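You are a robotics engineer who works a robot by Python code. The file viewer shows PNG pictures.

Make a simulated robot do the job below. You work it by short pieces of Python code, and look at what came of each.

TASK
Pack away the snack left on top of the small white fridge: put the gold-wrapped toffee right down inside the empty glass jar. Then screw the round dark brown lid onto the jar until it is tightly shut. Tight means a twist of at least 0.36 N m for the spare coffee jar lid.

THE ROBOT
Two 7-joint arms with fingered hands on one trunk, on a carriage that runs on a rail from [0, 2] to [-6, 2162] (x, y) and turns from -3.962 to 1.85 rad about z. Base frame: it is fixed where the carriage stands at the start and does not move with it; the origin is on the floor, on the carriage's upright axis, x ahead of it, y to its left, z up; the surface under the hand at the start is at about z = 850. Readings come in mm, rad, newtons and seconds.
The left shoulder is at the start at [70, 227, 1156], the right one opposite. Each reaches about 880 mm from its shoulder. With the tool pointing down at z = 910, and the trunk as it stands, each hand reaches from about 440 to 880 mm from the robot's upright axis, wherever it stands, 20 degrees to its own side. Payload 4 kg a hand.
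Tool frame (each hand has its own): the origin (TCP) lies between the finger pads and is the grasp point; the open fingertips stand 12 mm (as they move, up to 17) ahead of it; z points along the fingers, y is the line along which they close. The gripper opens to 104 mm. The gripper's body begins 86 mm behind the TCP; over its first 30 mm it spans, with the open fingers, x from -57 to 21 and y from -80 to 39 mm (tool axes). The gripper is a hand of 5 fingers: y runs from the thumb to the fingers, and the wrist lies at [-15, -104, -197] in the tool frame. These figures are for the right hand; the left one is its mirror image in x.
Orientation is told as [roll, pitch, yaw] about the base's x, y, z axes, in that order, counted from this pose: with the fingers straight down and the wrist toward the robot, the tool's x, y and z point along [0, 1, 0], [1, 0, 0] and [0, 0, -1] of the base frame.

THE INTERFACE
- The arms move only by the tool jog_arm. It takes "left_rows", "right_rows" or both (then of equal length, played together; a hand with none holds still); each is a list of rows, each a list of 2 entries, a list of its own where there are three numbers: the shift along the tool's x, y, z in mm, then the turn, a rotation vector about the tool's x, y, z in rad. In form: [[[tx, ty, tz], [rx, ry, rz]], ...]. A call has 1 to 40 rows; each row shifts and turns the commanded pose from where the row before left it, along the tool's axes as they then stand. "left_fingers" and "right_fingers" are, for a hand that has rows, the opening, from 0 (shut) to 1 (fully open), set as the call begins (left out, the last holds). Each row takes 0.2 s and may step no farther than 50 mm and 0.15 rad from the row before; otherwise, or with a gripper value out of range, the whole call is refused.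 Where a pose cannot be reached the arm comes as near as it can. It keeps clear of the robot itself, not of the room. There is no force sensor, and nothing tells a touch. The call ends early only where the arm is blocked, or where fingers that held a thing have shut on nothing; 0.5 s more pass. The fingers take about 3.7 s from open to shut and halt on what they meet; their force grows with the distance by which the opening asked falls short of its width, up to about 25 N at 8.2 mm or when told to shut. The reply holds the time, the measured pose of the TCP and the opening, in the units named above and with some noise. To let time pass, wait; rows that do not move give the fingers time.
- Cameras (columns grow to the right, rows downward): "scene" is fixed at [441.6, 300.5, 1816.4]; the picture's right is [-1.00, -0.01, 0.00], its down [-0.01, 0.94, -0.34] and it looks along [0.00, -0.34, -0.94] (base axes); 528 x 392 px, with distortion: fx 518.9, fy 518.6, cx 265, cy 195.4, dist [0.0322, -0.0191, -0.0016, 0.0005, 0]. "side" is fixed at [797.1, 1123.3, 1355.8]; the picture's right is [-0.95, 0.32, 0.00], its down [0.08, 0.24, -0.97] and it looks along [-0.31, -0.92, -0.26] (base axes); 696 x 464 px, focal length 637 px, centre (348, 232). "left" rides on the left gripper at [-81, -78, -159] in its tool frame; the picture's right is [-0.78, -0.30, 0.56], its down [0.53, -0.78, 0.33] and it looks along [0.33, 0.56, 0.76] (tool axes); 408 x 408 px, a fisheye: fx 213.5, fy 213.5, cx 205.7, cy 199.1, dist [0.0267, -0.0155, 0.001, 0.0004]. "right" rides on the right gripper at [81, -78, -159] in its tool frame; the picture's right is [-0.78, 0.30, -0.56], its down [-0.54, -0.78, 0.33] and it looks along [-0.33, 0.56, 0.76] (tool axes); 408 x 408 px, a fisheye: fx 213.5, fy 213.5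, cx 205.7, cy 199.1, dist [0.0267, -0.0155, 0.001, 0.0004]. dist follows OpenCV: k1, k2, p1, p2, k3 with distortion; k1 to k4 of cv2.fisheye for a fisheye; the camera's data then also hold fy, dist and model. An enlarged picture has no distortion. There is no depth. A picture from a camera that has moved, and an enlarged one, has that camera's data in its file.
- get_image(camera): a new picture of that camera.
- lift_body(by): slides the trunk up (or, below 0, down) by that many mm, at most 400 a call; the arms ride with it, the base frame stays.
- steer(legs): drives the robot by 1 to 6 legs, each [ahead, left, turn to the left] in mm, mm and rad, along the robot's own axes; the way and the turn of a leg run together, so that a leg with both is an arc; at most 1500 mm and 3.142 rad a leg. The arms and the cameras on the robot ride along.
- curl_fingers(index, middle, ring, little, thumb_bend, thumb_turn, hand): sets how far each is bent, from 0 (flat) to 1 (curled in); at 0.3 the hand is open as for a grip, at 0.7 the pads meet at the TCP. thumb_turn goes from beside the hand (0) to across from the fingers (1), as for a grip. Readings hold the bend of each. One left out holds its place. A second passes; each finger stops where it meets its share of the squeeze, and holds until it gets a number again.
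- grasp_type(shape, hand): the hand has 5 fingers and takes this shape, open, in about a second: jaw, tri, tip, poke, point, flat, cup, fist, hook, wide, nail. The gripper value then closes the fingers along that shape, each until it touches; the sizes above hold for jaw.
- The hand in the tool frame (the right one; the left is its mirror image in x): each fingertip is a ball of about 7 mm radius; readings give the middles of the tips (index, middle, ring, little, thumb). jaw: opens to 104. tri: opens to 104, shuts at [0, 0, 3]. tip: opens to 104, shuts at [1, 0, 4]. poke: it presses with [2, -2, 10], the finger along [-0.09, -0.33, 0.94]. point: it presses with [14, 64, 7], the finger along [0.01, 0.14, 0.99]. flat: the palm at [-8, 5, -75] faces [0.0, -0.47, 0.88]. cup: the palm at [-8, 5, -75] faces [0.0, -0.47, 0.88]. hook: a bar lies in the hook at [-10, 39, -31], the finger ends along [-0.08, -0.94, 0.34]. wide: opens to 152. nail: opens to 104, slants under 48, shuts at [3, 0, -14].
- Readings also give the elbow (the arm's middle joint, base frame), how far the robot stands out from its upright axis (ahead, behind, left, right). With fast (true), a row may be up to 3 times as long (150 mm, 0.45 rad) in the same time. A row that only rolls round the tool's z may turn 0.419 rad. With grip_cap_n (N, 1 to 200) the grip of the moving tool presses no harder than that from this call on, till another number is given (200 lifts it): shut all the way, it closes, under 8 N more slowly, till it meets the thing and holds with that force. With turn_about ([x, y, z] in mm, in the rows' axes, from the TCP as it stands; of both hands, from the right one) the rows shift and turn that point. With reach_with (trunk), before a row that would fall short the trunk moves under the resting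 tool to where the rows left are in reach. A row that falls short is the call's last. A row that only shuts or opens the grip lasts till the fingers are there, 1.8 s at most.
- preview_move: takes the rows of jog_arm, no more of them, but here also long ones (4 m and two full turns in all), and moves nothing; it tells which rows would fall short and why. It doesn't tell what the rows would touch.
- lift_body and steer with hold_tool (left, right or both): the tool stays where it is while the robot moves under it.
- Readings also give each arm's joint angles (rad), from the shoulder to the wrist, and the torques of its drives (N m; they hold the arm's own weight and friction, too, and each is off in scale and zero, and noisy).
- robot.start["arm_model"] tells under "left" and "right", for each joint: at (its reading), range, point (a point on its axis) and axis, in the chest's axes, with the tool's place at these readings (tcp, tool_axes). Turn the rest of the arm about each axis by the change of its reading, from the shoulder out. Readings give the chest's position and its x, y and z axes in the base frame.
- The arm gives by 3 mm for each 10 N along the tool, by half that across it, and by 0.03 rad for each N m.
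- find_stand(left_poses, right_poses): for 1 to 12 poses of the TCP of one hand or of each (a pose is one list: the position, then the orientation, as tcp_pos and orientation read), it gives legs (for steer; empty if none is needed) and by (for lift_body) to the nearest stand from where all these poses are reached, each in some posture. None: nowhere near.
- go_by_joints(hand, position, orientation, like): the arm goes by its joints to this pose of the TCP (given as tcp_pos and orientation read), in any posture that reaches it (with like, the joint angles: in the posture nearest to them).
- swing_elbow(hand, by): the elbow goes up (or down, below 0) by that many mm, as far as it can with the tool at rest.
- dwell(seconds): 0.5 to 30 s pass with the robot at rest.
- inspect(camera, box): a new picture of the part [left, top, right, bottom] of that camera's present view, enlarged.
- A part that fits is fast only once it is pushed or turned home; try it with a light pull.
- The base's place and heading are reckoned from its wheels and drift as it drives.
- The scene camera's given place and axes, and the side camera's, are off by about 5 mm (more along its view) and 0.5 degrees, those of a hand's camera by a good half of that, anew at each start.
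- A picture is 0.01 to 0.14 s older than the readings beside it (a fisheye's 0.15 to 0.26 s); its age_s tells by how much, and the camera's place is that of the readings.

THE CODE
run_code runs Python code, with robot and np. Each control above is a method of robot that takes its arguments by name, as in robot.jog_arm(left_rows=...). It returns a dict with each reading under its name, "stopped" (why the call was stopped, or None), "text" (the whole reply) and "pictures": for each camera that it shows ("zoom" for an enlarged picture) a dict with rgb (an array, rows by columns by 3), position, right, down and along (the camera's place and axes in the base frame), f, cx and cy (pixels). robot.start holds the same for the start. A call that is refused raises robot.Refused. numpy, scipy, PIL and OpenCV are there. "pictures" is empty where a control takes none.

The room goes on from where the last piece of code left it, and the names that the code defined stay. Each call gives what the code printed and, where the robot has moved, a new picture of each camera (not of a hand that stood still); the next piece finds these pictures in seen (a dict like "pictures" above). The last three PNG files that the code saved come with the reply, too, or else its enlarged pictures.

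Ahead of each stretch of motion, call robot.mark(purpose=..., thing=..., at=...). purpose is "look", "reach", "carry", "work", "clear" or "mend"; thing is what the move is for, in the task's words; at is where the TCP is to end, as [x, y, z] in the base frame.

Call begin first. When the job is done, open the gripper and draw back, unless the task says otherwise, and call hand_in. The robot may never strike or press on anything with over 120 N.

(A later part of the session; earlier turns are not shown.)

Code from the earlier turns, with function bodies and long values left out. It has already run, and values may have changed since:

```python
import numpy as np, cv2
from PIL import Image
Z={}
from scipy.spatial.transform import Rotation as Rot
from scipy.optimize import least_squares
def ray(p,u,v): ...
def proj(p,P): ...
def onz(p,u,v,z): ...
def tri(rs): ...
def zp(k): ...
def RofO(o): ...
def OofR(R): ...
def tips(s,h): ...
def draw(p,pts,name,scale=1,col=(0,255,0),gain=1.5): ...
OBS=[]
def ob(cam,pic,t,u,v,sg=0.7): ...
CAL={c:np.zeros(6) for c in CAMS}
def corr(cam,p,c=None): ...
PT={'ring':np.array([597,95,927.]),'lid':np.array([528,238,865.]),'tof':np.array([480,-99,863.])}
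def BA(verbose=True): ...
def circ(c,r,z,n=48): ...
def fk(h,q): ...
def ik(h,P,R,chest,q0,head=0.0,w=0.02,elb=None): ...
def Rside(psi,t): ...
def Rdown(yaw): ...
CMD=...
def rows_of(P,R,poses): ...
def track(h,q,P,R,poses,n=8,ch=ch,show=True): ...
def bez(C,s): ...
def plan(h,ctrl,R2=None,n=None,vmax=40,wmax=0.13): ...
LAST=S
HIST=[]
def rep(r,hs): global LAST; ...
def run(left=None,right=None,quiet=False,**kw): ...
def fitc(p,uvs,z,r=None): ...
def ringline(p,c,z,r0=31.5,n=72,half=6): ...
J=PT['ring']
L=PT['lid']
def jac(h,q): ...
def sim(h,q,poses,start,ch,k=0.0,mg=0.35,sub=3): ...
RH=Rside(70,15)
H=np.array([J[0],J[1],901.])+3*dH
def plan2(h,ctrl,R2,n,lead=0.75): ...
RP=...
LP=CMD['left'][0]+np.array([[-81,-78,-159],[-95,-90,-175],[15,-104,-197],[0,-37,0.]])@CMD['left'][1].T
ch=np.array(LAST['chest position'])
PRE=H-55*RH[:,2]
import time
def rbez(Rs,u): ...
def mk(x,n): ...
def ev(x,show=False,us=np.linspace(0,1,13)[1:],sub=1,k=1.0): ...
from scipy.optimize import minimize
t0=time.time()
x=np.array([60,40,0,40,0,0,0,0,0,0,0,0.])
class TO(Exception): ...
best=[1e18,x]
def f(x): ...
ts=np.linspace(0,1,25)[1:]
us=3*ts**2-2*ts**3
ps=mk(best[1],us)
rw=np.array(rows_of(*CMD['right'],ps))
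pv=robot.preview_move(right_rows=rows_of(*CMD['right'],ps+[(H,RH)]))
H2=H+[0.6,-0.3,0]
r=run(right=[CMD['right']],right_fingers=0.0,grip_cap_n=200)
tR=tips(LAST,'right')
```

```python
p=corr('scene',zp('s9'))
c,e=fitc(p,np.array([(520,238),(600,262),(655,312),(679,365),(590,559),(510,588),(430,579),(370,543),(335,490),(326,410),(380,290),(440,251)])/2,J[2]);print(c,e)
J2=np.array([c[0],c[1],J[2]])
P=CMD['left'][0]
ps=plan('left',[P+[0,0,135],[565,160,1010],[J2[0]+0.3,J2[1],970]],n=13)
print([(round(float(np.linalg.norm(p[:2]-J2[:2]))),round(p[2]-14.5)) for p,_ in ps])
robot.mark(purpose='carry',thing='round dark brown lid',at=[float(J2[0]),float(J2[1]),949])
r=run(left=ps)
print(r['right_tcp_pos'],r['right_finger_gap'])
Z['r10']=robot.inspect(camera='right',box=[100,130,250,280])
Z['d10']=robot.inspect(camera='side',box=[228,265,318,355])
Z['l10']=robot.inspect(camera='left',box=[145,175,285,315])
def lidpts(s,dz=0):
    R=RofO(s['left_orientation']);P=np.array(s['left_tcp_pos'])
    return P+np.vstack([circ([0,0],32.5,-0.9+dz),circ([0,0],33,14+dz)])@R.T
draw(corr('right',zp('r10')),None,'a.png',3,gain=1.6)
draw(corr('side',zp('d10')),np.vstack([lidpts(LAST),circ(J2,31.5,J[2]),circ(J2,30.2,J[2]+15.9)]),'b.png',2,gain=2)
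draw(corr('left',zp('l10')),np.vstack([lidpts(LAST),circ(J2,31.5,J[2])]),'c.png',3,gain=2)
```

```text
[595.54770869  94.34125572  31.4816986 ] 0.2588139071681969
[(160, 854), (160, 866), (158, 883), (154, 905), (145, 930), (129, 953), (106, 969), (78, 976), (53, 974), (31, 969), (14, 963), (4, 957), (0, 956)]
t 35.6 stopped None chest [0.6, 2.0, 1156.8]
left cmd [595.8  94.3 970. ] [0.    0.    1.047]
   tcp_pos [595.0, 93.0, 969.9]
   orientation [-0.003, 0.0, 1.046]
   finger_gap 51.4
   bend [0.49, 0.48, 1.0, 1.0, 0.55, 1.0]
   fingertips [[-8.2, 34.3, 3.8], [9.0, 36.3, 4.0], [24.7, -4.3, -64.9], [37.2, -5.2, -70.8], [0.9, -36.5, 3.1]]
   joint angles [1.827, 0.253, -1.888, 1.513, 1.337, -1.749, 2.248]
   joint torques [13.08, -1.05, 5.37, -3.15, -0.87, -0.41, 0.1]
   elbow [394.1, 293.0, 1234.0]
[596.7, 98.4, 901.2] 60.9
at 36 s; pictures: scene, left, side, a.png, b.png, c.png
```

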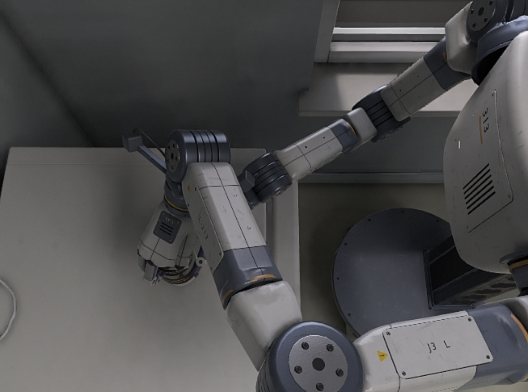

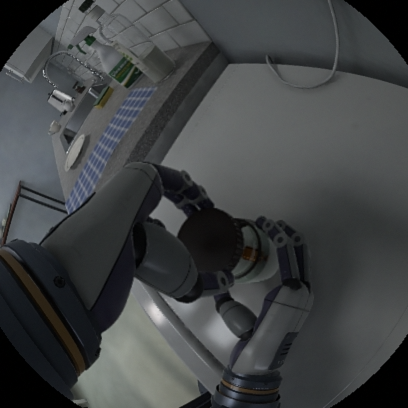

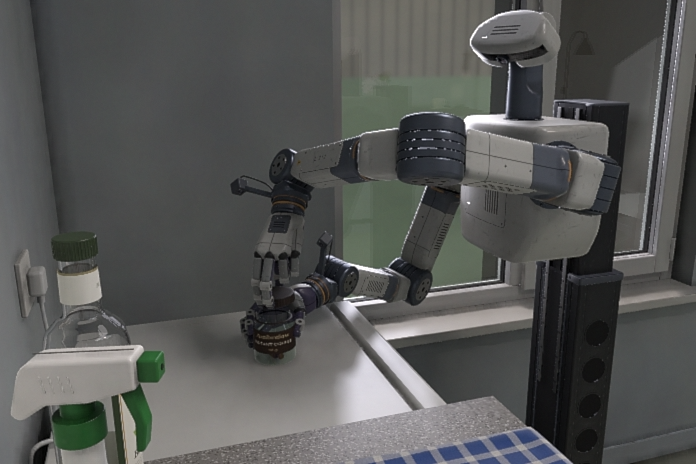

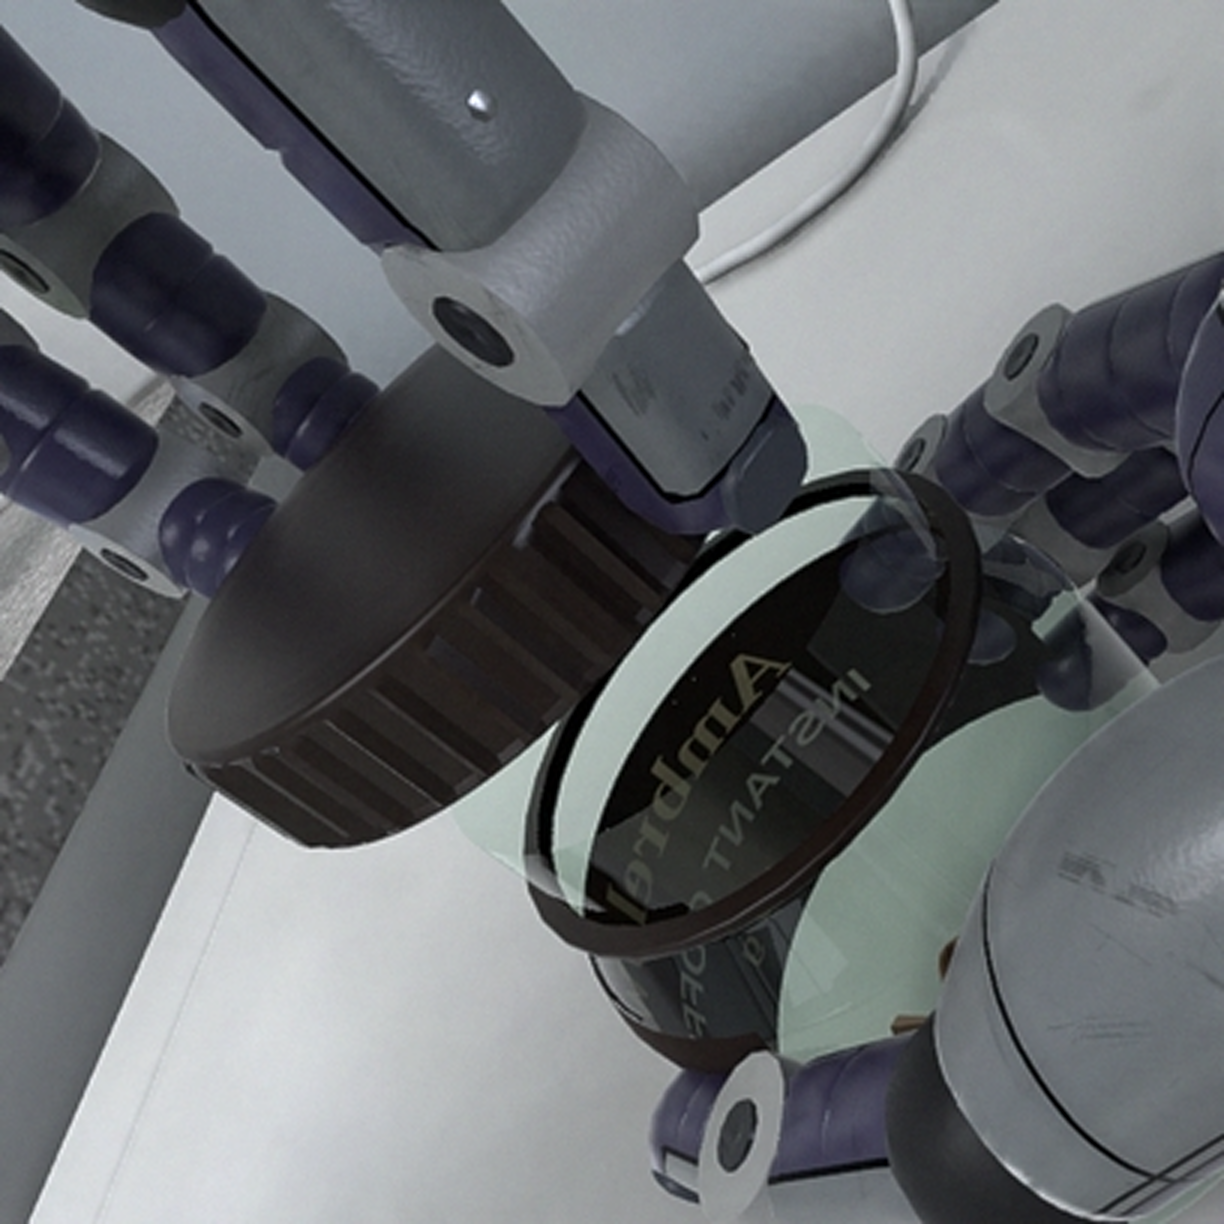

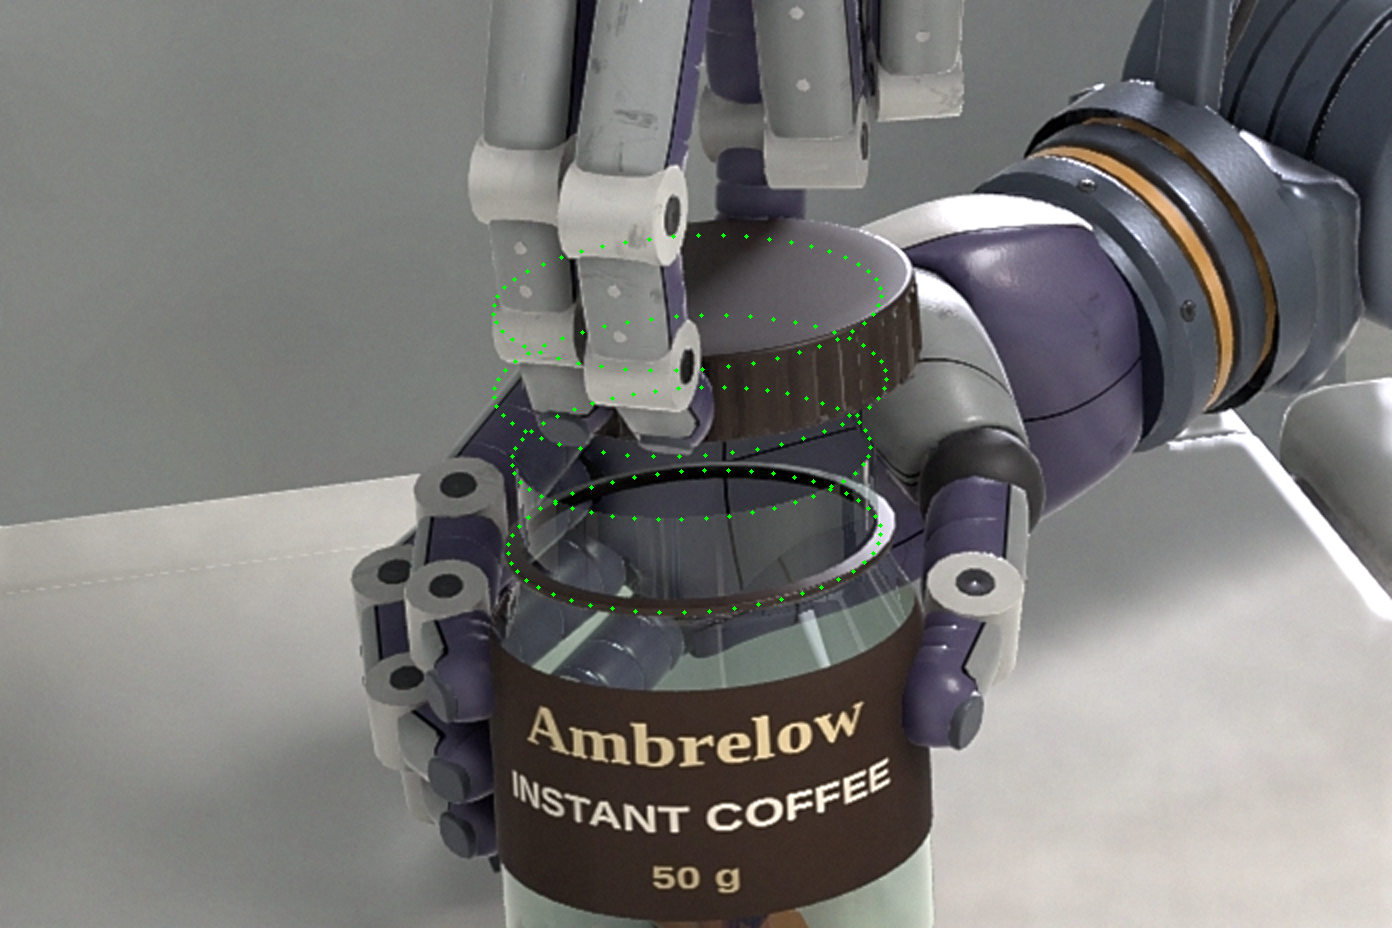

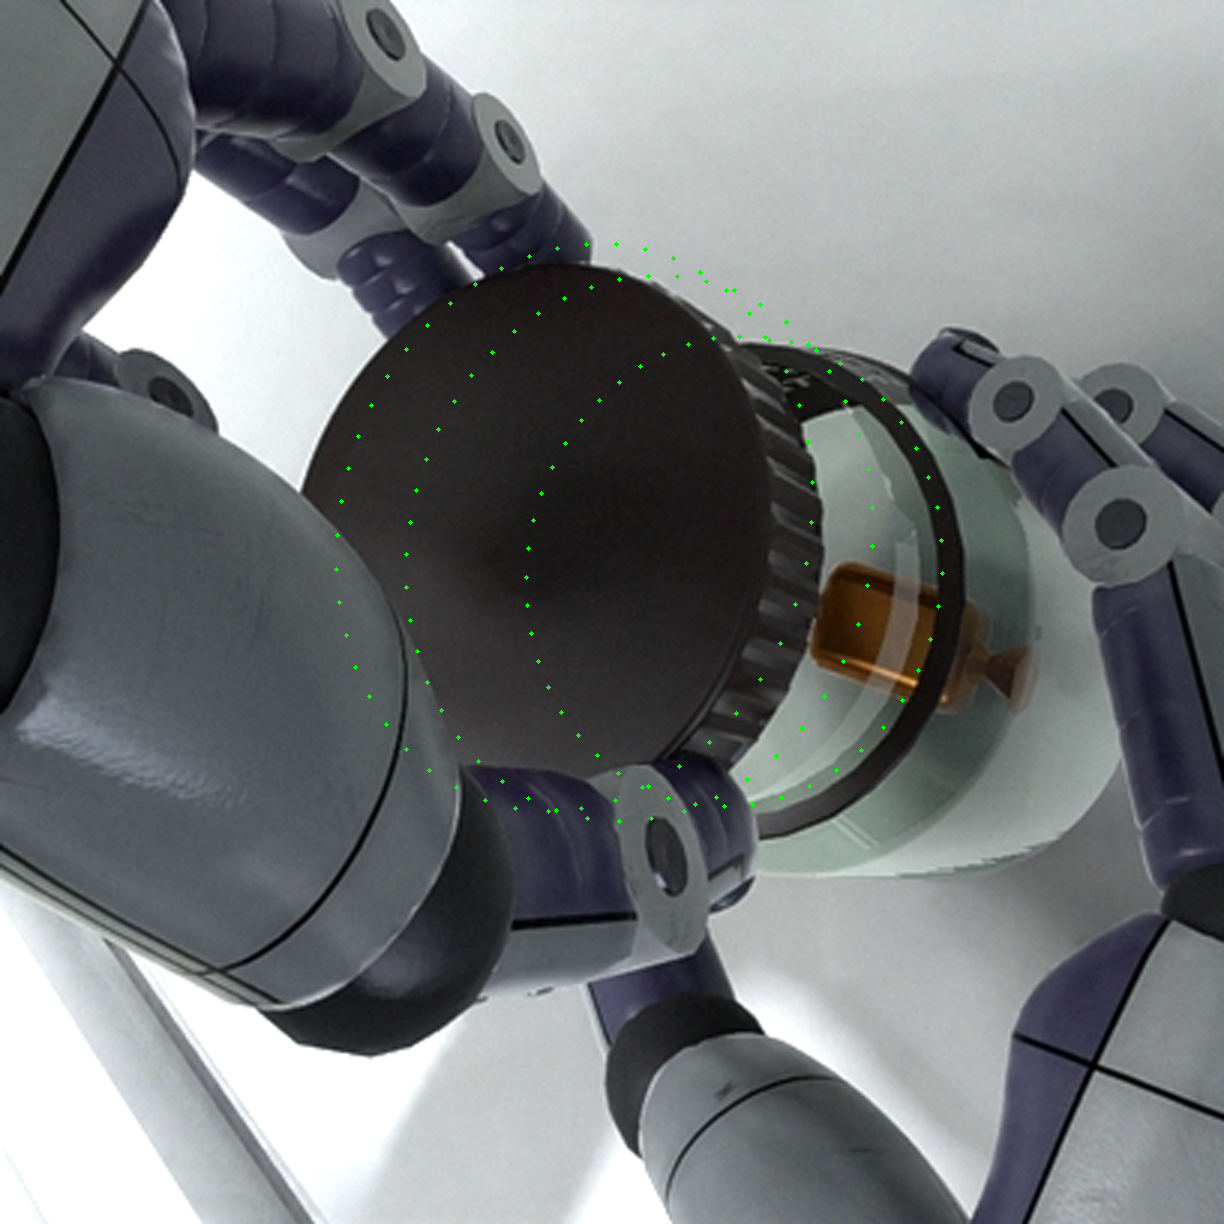

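```python
def cres(p,uvs,c,n,r):
    # distance (mm, at the circle) between rays and a 3D circle
    n=n/np.linalg.norm(n);a=np.cross(n,[0,1,0]);a/=np.linalg.norm(a);b=np.cross(n,a)
    t=np.linspace(0,2*np.pi,361);C=c+r*(np.outer(np.cos(t),a)+np.outer(np.sin(t),b))
    U=proj(p,C);out=[];cen=U.mean(0)
    for q in np.array(uvs,float):
        A,B=U[:-1],U[1:];s=np.clip(((q-A)*(B-A)).sum(1)/((B-A)**2).sum(1),0,1);F=A+s[:,None]*(B-A);d=np.linalg.norm(F-q,axis=1);i=d.argmin()
        out.append(d[i]*np.sign((q-F[i])@(F[i]-cen))*((C[i]-p['position'])@p['along'])/p['f'])
    return np.array(out)
E=dict(
lt=np.array([(305,490),(330,425),(380,348),(440,297),(500,270),(570,263),(640,280),(700,322),(745,385),(768,460),(772,530),(760,610),(730,680),(690,735)])/3,
lb=np.array([(800,420),(820,490),(823,550),(810,630),(780,700),(745,755)])/3,
rt=np.array([(440,347),(380,392),(310,465),(270,515),(210,600),(178,665),(166,720),(185,760),(240,753),(300,722),(400,645),(480,565),(540,497),(580,452)])/3,
rb=np.array([(310,847),(380,838),(450,803),(540,735),(620,655),(680,580)])/3,
dt=np.array([(720,219),(800,219),(870,232),(905,255),(912,275),(900,305),(860,330),(800,347),(720,357)])/2,
db=np.array([(720,441),(790,433),(850,414),(895,388),(919,355)])/2,
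lr=np.array([(840,378),(890,422),(928,480),(949,550),(950,620),(930,700),(885,770),(830,808),(775,825)])/3,
rr=np.array([(820,490),(880,478),(950,510),(968,580),(945,680),(890,775),(820,852),(730,915),(640,940),(570,925),(537,850),(550,770),(600,680)])/3,
dr=np.array([(620,482),(720,467),(820,474),(886,520),(840,572),(760,598),(680,606),(580,596),(517,555)])/2,
r8=np.array([(440,196),(475,194),(488,230),(472,285),(430,345),(380,387),(340,397),(316,370),(326,315),(360,260),(400,220)])/2)
up=np.array([0,0,1.])
def unp(x): return CAL['right']+x[:6]*[1,1,1,1e-3,1e-3,1e-3],np.array([x[6],x[7],x[13]]),x[8:11],np.array([x[11]/100,x[12]/100,1])
def res(x):
    cr,j,c,n=unp(x);n=n/np.linalg.norm(n);pl=corr('left',zp('l10'));pl['position']=pl['position']+x[14:17];pr=corr('right',zp('r10'),cr);pd=corr('side',zp('d10'));o=[]
    for p,k in ((pl,'l'),(pr,'r'),(pd,'d')):
        o+=[cres(p,E[k+'t'],c,n,32.5)/.4,cres(p,E[k+'b'],c-14.5*n,n,32.9)/.5,cres(p,E[k+'r'],j,up,31.4)/.4]
    o.append(cres(corr('right',zp('r8'),cr),E['r8'],J,up,31.4)/1.2)
    for cam,p,t,uv,sg in OBS:
        if cam=='right':
            P=PT[t] if isinstance(t,str) else t;a,d=ray(corr(cam,p,cr),*uv);o.append(((P-a)-d*((P-a)@d))/(sg*1.5))
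    o+=[x[:6]/[3,3,3,5,5,5],[(x[13]-J[2])/.3],x[14:17]/.6]
    return np.concatenate(o)
s=least_squares(res,np.r_[np.zeros(6),J2[:2],591,95,972,0,0,J[2],0,0,0],diff_step=None,x_scale=1.0)
cr,J3,LC,LN=unp(s.x);sdv=np.sqrt(np.diag(np.linalg.inv(s.jac.T@s.jac)))
print(s.x.round(2),sdv.round(2),s.fun.std())
R=RofO(LAST['left_orientation']);print('lid top in tool',R.T@(LC-LAST['left_tcp_pos']),'normal tool',R.T@LN,'tilt deg',np.degrees(np.hypot(*LN[:2])))
def cyl(c,n,r):
    n=n/np.linalg.norm(n);a=np.cross(n,[0,1,0]);a/=np.linalg.norm(a);b=np.cross(n,a);t=np.linspace(0,2*np.pi,60)
    return c+r*(np.outer(np.cos(t),a)+np.outer(np.sin(t),b))
M=np.vstack([cyl(LC,LN,32.5),cyl(LC-14.5*LN,LN,32.9),cyl(J3,up,31.4)])
draw(corr('right',zp('r10'),cr),np.vstack([M,cyl(J3+15.9*up,up,30.1)]),'a.png',3,gain=1.6)
draw(corr('side',zp('d10')),M,'b.png',2,gain=2)
```

```text
[ -0.97  -0.86  -2.04   1.33   0.55  -0.32 593.9   93.23 590.37  96.86 973.92   3.54  -0.03 928.64  -0.17   1.77   0.65] [0.61 0.45 0.56 2.45 2.62 2.48 0.2  0.34 0.2  0.38 0.18 0.53 0.41 0.16 0.21 0.38 0.47] 0.9665661012703441
lid top in tool [ 5.92759299  1.02359692 -4.0350626 ] normal tool [-0.0337746   0.01741984 -0.99990318] tilt deg 2.026145675358848
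at 36 s; pictures: a.png, b.png
```

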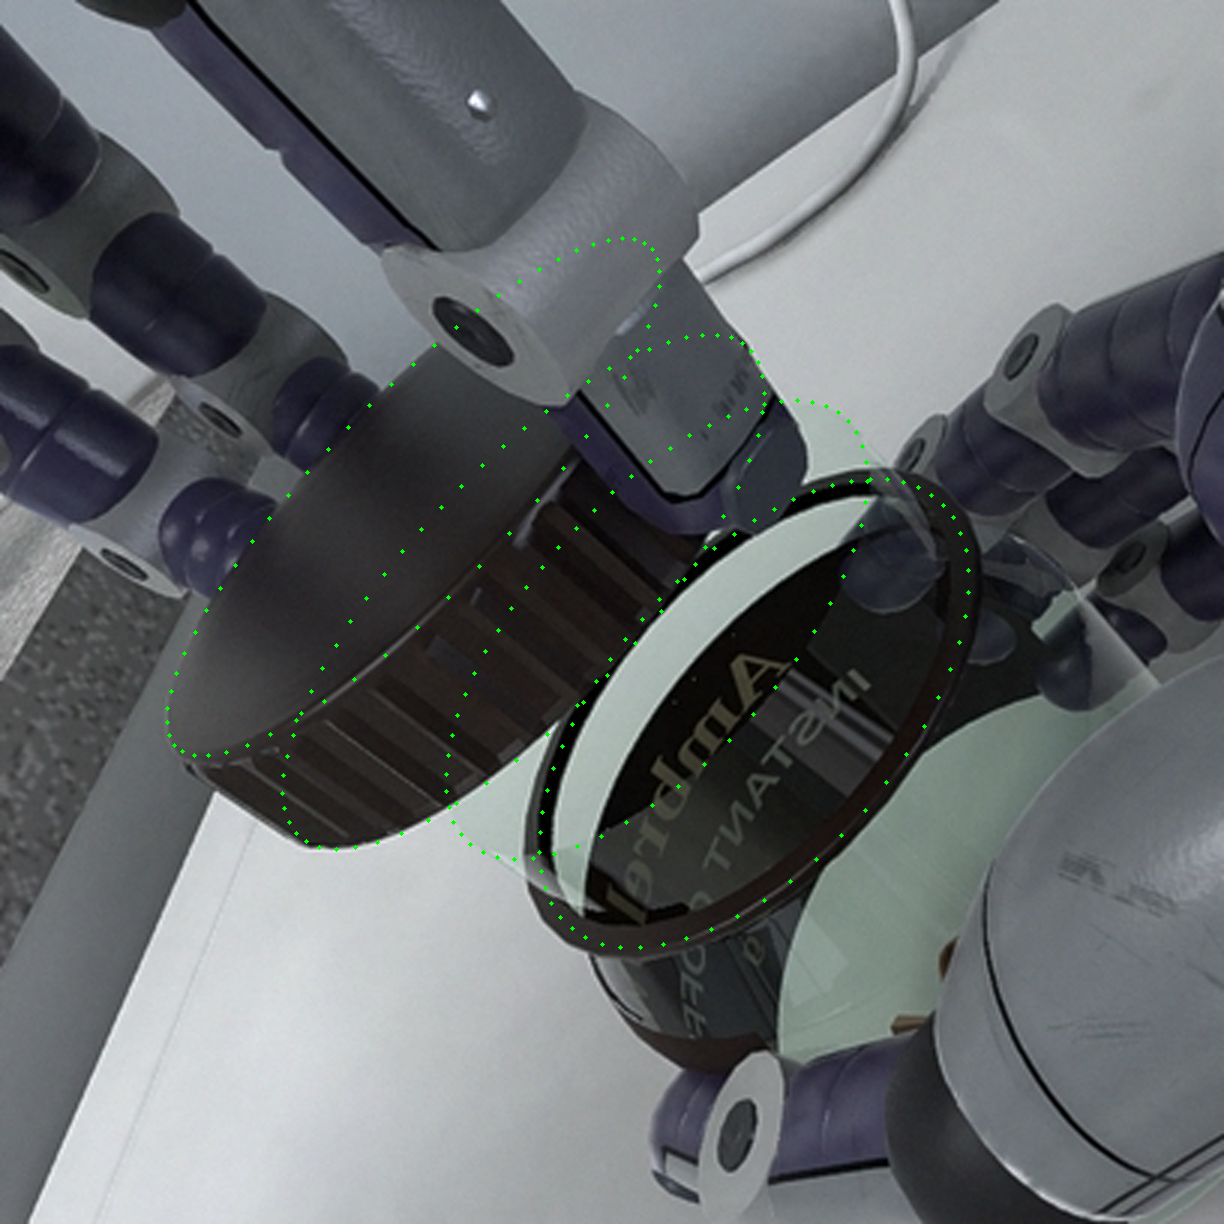

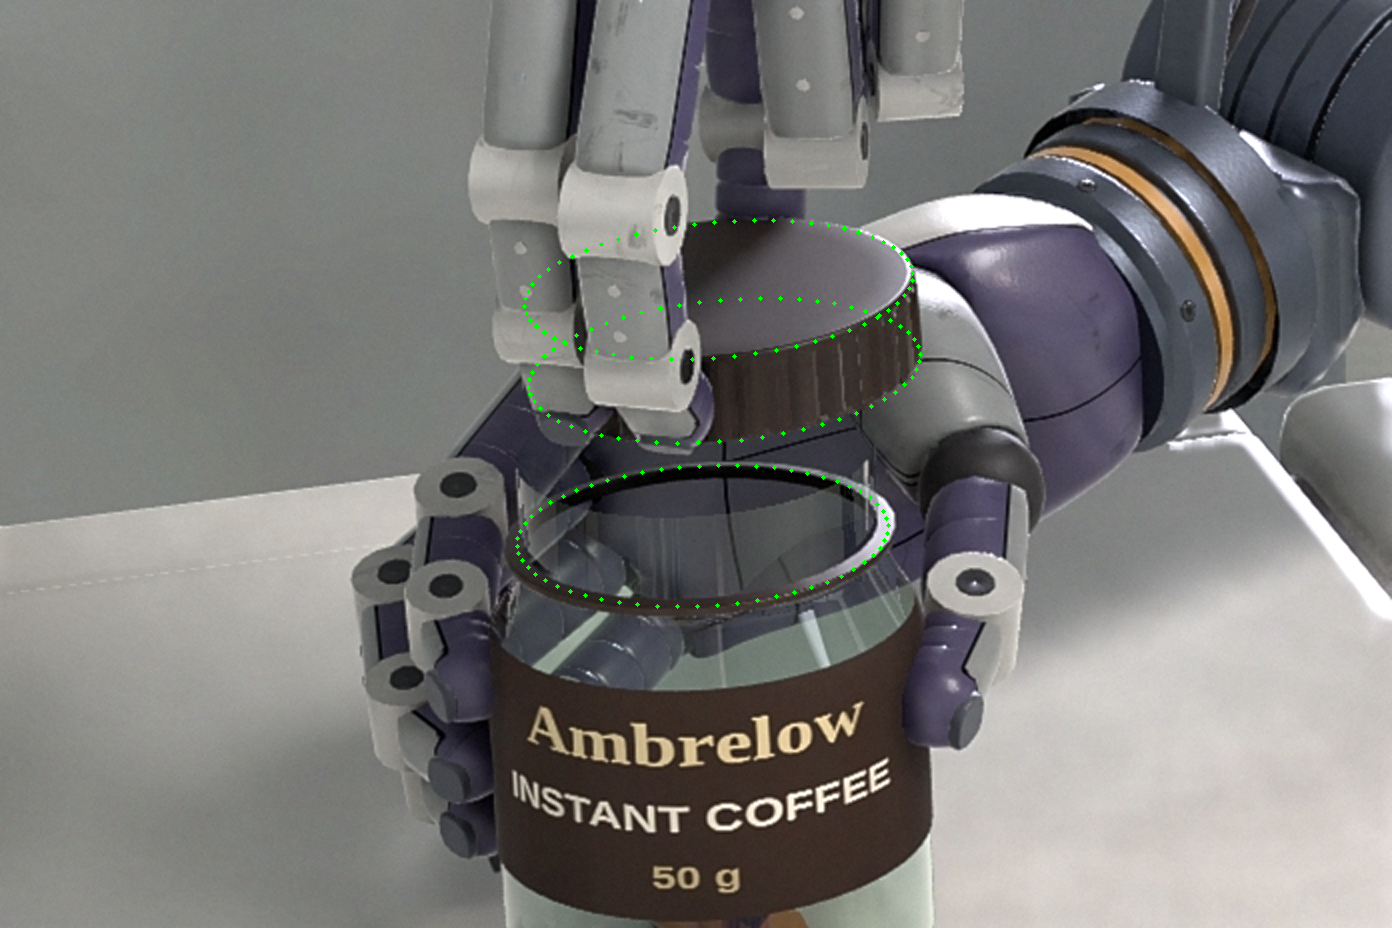

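```python
CAL['right']=cr
def crop(p,pts,box,sc,gain=2):
    im=np.clip(p['rgb'].astype(float)*gain,0,255).astype(np.uint8)
    im=cv2.resize(im[box[1]:box[3],box[0]:box[2]],None,fx=sc,fy=sc,interpolation=cv2.INTER_CUBIC)
    if pts is not None:
        for u,v in proj(p,pts): cv2.circle(im,(int(round((u-box[0])*sc)),int(round((v-box[1])*sc))),1,(0,255,0),-1)
    return im
M0=np.vstack([circ(L,32.5,L[2]),circ(L,32.9,L[2]-14.5)])
a=crop(corr('side',zp('d8')),M0,[370,330,500,460],4)
b=crop(corr('right',zp('r8')),M0,[30,278,160,408],4)
c=crop(corr('right',zp('r9')),M0,[0,278,130,408],4)
Image.fromarray(np.hstack([a,b,c])).save('a.png')
for h in HIST[-6:]: print(h['t'],h['left_finger_gap'],h['left_bend'],h['left_fingertips'],h['right_finger_gap'],h['right_fingertips'])
```

```text
21.9 82.7 [0.38, 0.38, 0.95, 0.96, 0.38, 0.98] [[-9.1, 47.6, 4.1], [9.3, 48.6, 3.9], [24.9, -7.2, -55.2], [35.7, -8.4, -61.9], [-0.1, -49.7, 2.6]] 103.9 [[6.2, 58.1, 2.4], [-11.6, 59.5, 3.7], [-27.9, 59.2, 0.2], [-42.6, 56.4, -19.1], [-0.3, -59.3, 1.5]]
23.6 53.8 [0.48, 0.48, 0.99, 1.0, 0.51, 0.99] [[-8.1, 35.7, 3.9], [10.7, 36.6, 4.1], [24.2, -8.4, -60.9], [36.6, -8.5, -66.9], [-1.5, -37.1, 3.0]] 103.9 [[6.2, 58.1, 2.4], [-11.6, 59.5, 3.7], [-27.9, 59.2, 0.2], [-42.6, 56.4, -19.1], [-0.3, -59.3, 1.5]]
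29.1 52.3 [0.48, 0.48, 1.0, 1.0, 0.55, 1.0] [[-8.1, 35.7, 3.9], [7.2, 35.7, 4.1], [24.7, -4.3, -64.9], [37.2, -5.2, -70.8], [0.6, -37.1, 3.1]] 103.9 [[6.2, 58.1, 2.4], [-11.6, 59.5, 3.7], [-27.9, 59.2, 0.2], [-42.6, 56.4, -19.1], [-0.3, -59.3, 1.5]]
30.6 52.3 [0.48, 0.48, 1.0, 1.0, 0.55, 1.0] [[-8.1, 35.7, 3.9], [7.2, 35.7, 4.1], [24.7, -4.3, -64.9], [37.2, -5.2, -70.8], [0.6, -37.1, 3.1]] 94.5 [[5.6, 53.1, 4.5], [-11.3, 54.0, 3.7], [-27.6, 53.9, -0.2], [-42.9, 53.8, -17.8], [0.8, -54.1, 3.4]]
32.6 52.3 [0.48, 0.48, 1.0, 1.0, 0.55, 1.0] [[-8.1, 35.7, 3.9], [7.2, 35.7, 4.1], [24.7, -4.3, -64.9], [37.2, -5.2, -70.8], [0.6, -37.1, 3.1]] 63.7 [[6.2, 37.3, 3.7], [-11.4, 38.7, 3.6], [-27.9, 39.2, 0.0], [-43.3, 35.1, -12.5], [0.3, -40.7, 3.6]]
35.6 51.4 [0.49, 0.48, 1.0, 1.0, 0.55, 1.0] [[-8.2, 34.3, 3.8], [9.0, 36.3, 4.0], [24.7, -4.3, -64.9], [37.2, -5.2, -70.8], [0.9, -36.5, 3.1]] 60.9 [[6.2, 37.3, 3.7], [-11.4, 38.7, 3.6], [-28.5, 38.1, -0.4], [-43.3, 35.1, -12.5], [-0.8, -41.6, 3.3]]
at 36 s; pictures: a.png
```

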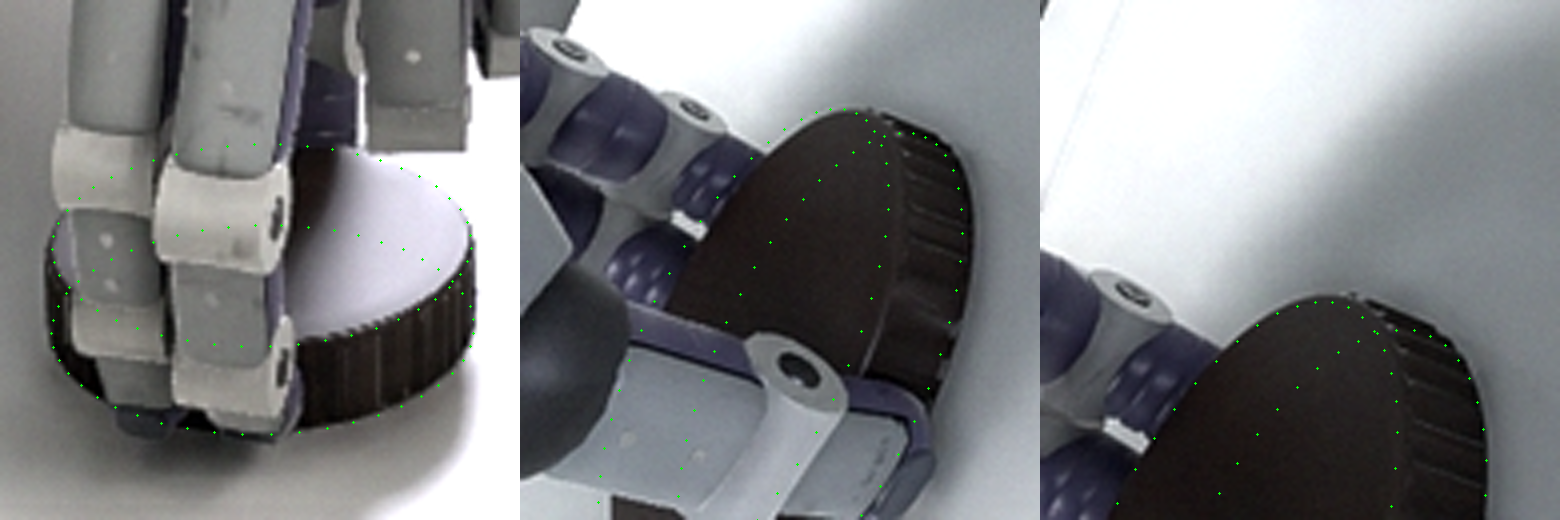

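```python
n=LN/np.linalg.norm(LN);dR=Rot.from_rotvec(np.cross(n,up)).as_matrix()
tg=np.array([J3[0],J3[1],961.0])
P,R=CMD['left']
r=run(left=plan('left',[tg+dR@(P-LC)+[0,0,6],tg+dR@(P-LC)],dR@R,n=4))
print(r['right_tcp_pos'],r['right_finger_gap'])
def look(tag,top,j=None):
    j=J3 if j is None else j
    Z['r'+tag]=robot.inspect(camera='right',box=[110,140,250,280])
    Z['d'+tag]=robot.inspect(camera='side',box=[228,280,318,370])
    Z['l'+tag]=robot.inspect(camera='left',box=[145,175,285,315])
    M=np.vstack([cyl(top,up,32.5),cyl(top-14.5*up,up,32.9),cyl(j,up,31.4)])
    draw(corr('right',zp('r'+tag)),M,'a.png',3,gain=1.8)
    draw(corr('side',zp('d'+tag)),M,'b.png',2,gain=2)
    draw(corr('left',zp('l'+tag)),None,'c.png',3,gain=2)
look('11',tg)
```

```text
t 36.7 stopped None chest [0.6, 2.1, 1156.8]
left cmd [599.5  90.7 957.3] [-0.031 -0.017  1.047]
   tcp_pos [598.0, 90.5, 957.8]
   orientation [-0.028, -0.016, 1.045]
   finger_gap 51.4
   bend [0.49, 0.48, 1.0, 1.0, 0.55, 1.0]
   fingertips [[-8.2, 34.3, 3.8], [9.0, 36.3, 4.0], [24.7, -4.3, -64.9], [37.2, -5.2, -70.8], [0.9, -36.5, 3.1]]
   joint angles [1.806, 0.244, -1.902, 1.517, 1.299, -1.73, 2.283]
   joint torques [12.85, -0.47, 5.09, -3.57, -0.91, -0.35, 0.01]
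   elbow [398.7, 292.6, 1229.4]
[596.7, 98.4, 901.2] 60.9
at 37 s; pictures: scene, left, side, a.png, b.png, c.png
```

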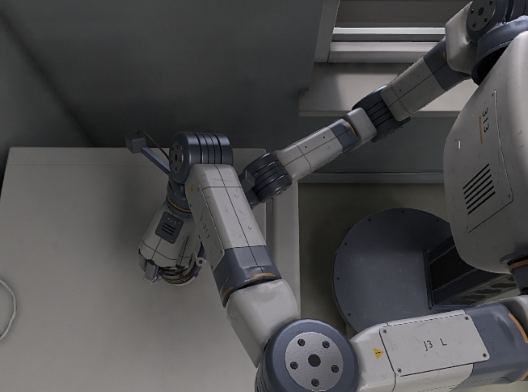

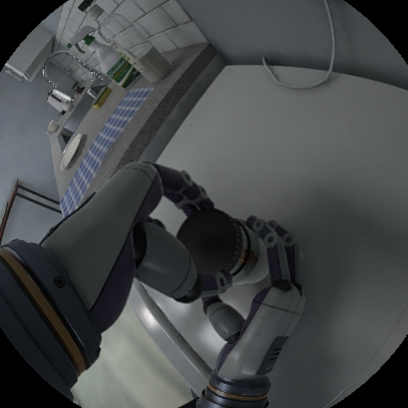

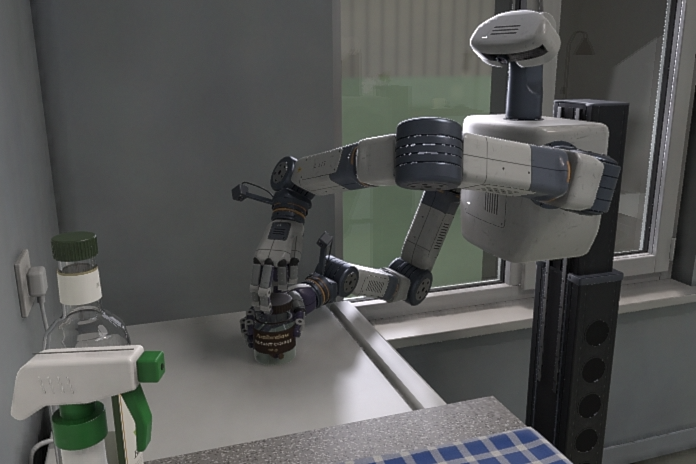

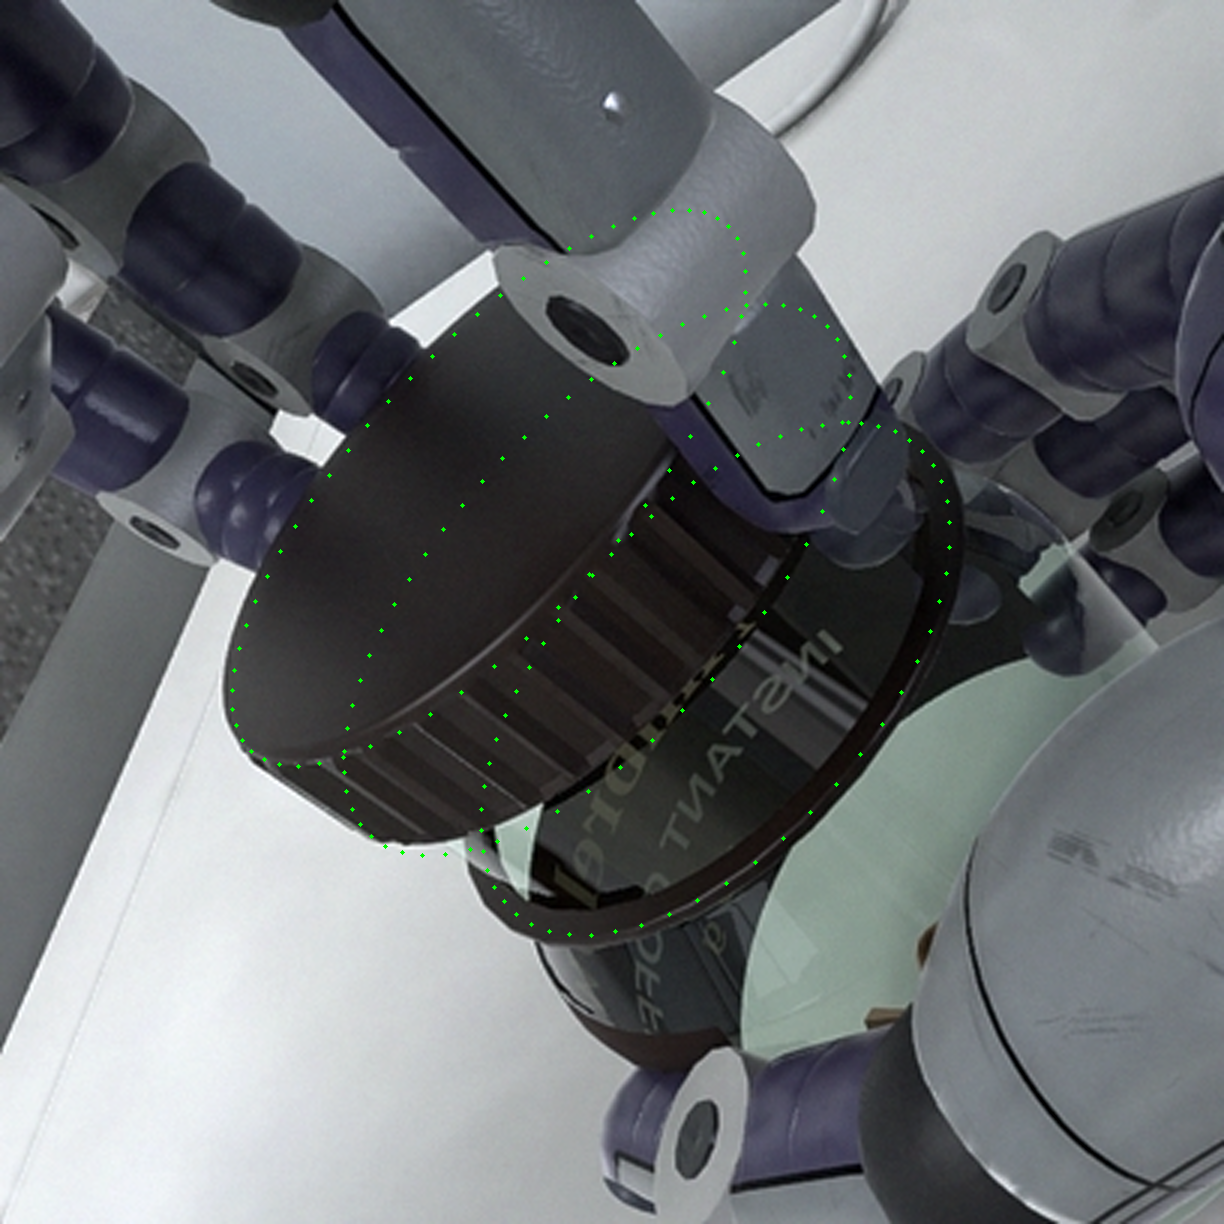

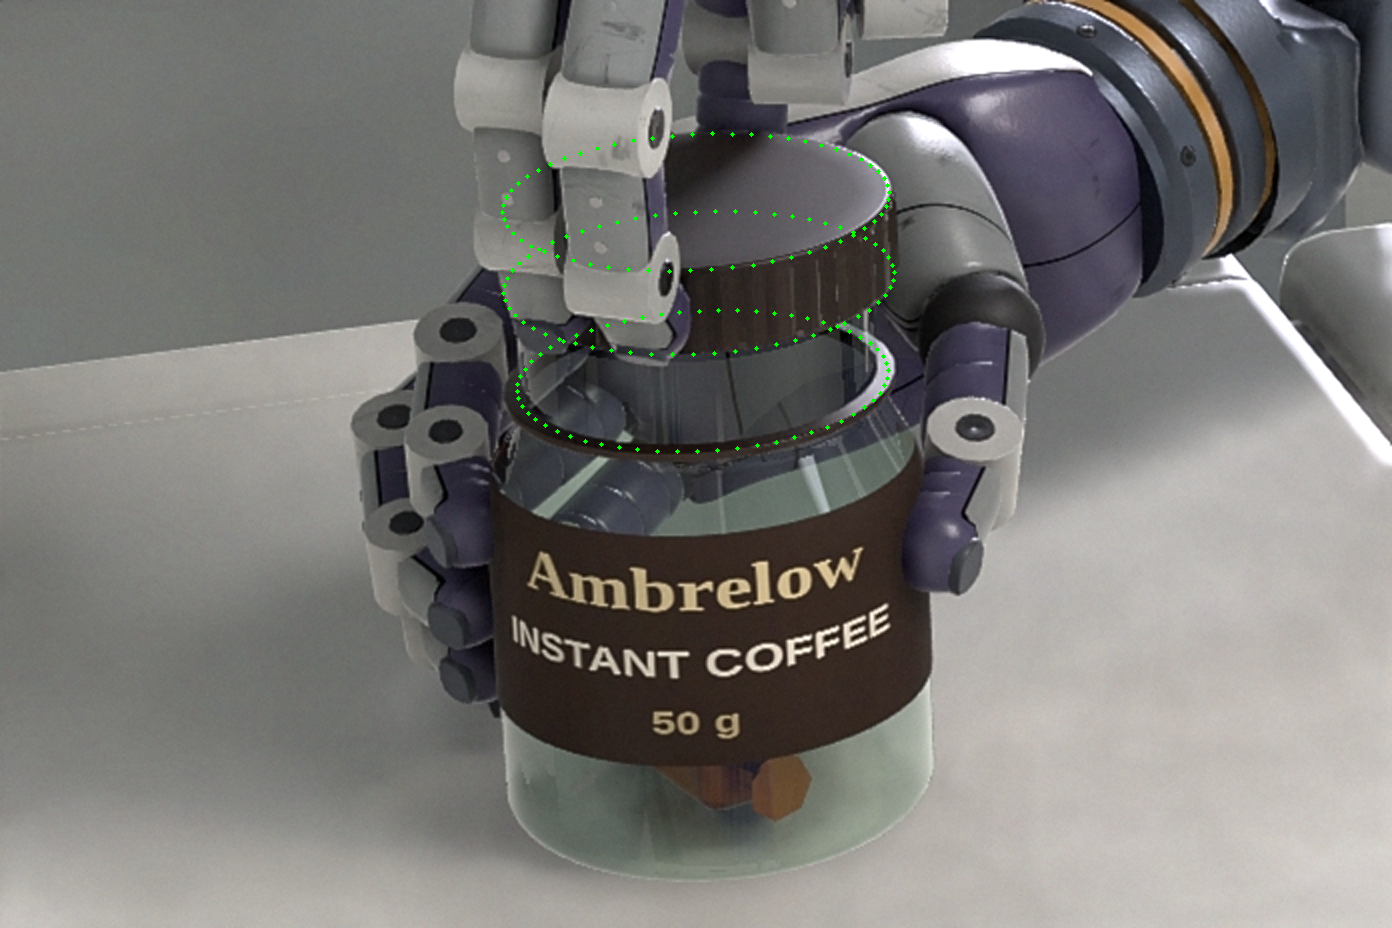

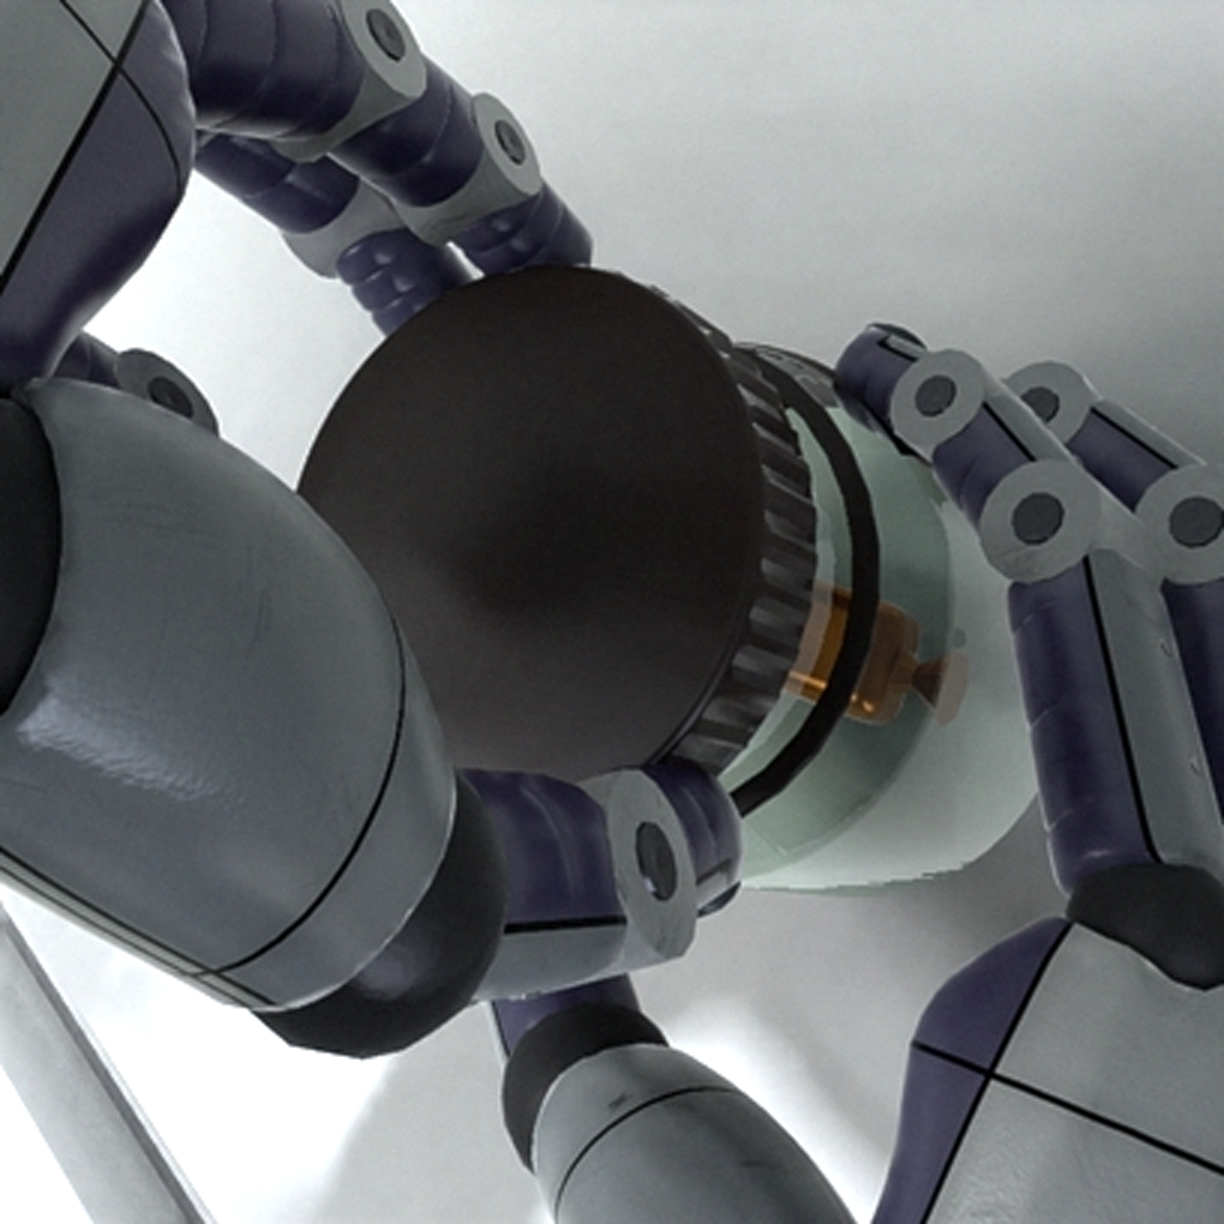

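```python
FREE={'left':np.array(LAST['left_joint torques']),'right':np.array(LAST['right_joint torques'])}
print(FREE)
def fz(s,h,t0):
    _,_,_,Jm=jac(h,np.array(s[h+'_joint angles']));d=np.array(s[h+'_joint torques'])-t0;w=1/np.array([.4,.6,.3,.4,.1,.1,.1])**2
    return -(Jm[2]*w@d)/(Jm[2]*w@Jm[2])
P,R=CMD['left']
r=run(left=plan('left',[P+[0.9,-0.4,-2],P+[0.9,-0.4,-11.0]],n=5))
print('up force on left',fz(r,'left',FREE['left']),'right',r['right_tcp_pos'],r['right_joint torques'])
look('12',np.array([J3[0],J3[1],950.5]))
```

```text
{'left': array([12.85, -0.47,  5.09, -3.57, -0.91, -0.35,  0.01]), 'right': array([10.71, -2.63,  0.4 ,  6.33, -0.15,  1.16, -0.11])}
t 37.9 stopped None chest [0.2, 2.2, 1155.1]
left cmd [600.4  90.3 946.3] [-0.031 -0.017  1.047]
   tcp_pos [599.4, 90.0, 946.7]
   orientation [-0.028, -0.017, 1.045]
   finger_gap 51.3
   bend [0.49, 0.48, 1.0, 1.0, 0.55, 1.0]
   fingertips [[-8.2, 34.3, 3.8], [9.0, 36.3, 4.0], [24.7, -4.3, -64.9], [37.2, -5.2, -70.8], [0.4, -36.7, 3.0]]
   joint angles [1.801, 0.237, -1.927, 1.513, 1.299, -1.707, 2.295]
   joint torques [12.66, -0.96, 5.18, -2.62, -0.92, -0.09, 0.18]
   elbow [397.4, 288.7, 1225.4]
up force on left 0.5940204040473398 right [597.0, 98.0, 901.1] [11.28, -2.64, -0.7, 6.53, 0.16, 1.29, -0.17]
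at 38 s; pictures: scene, left, side, a.png, b.png, c.png
```

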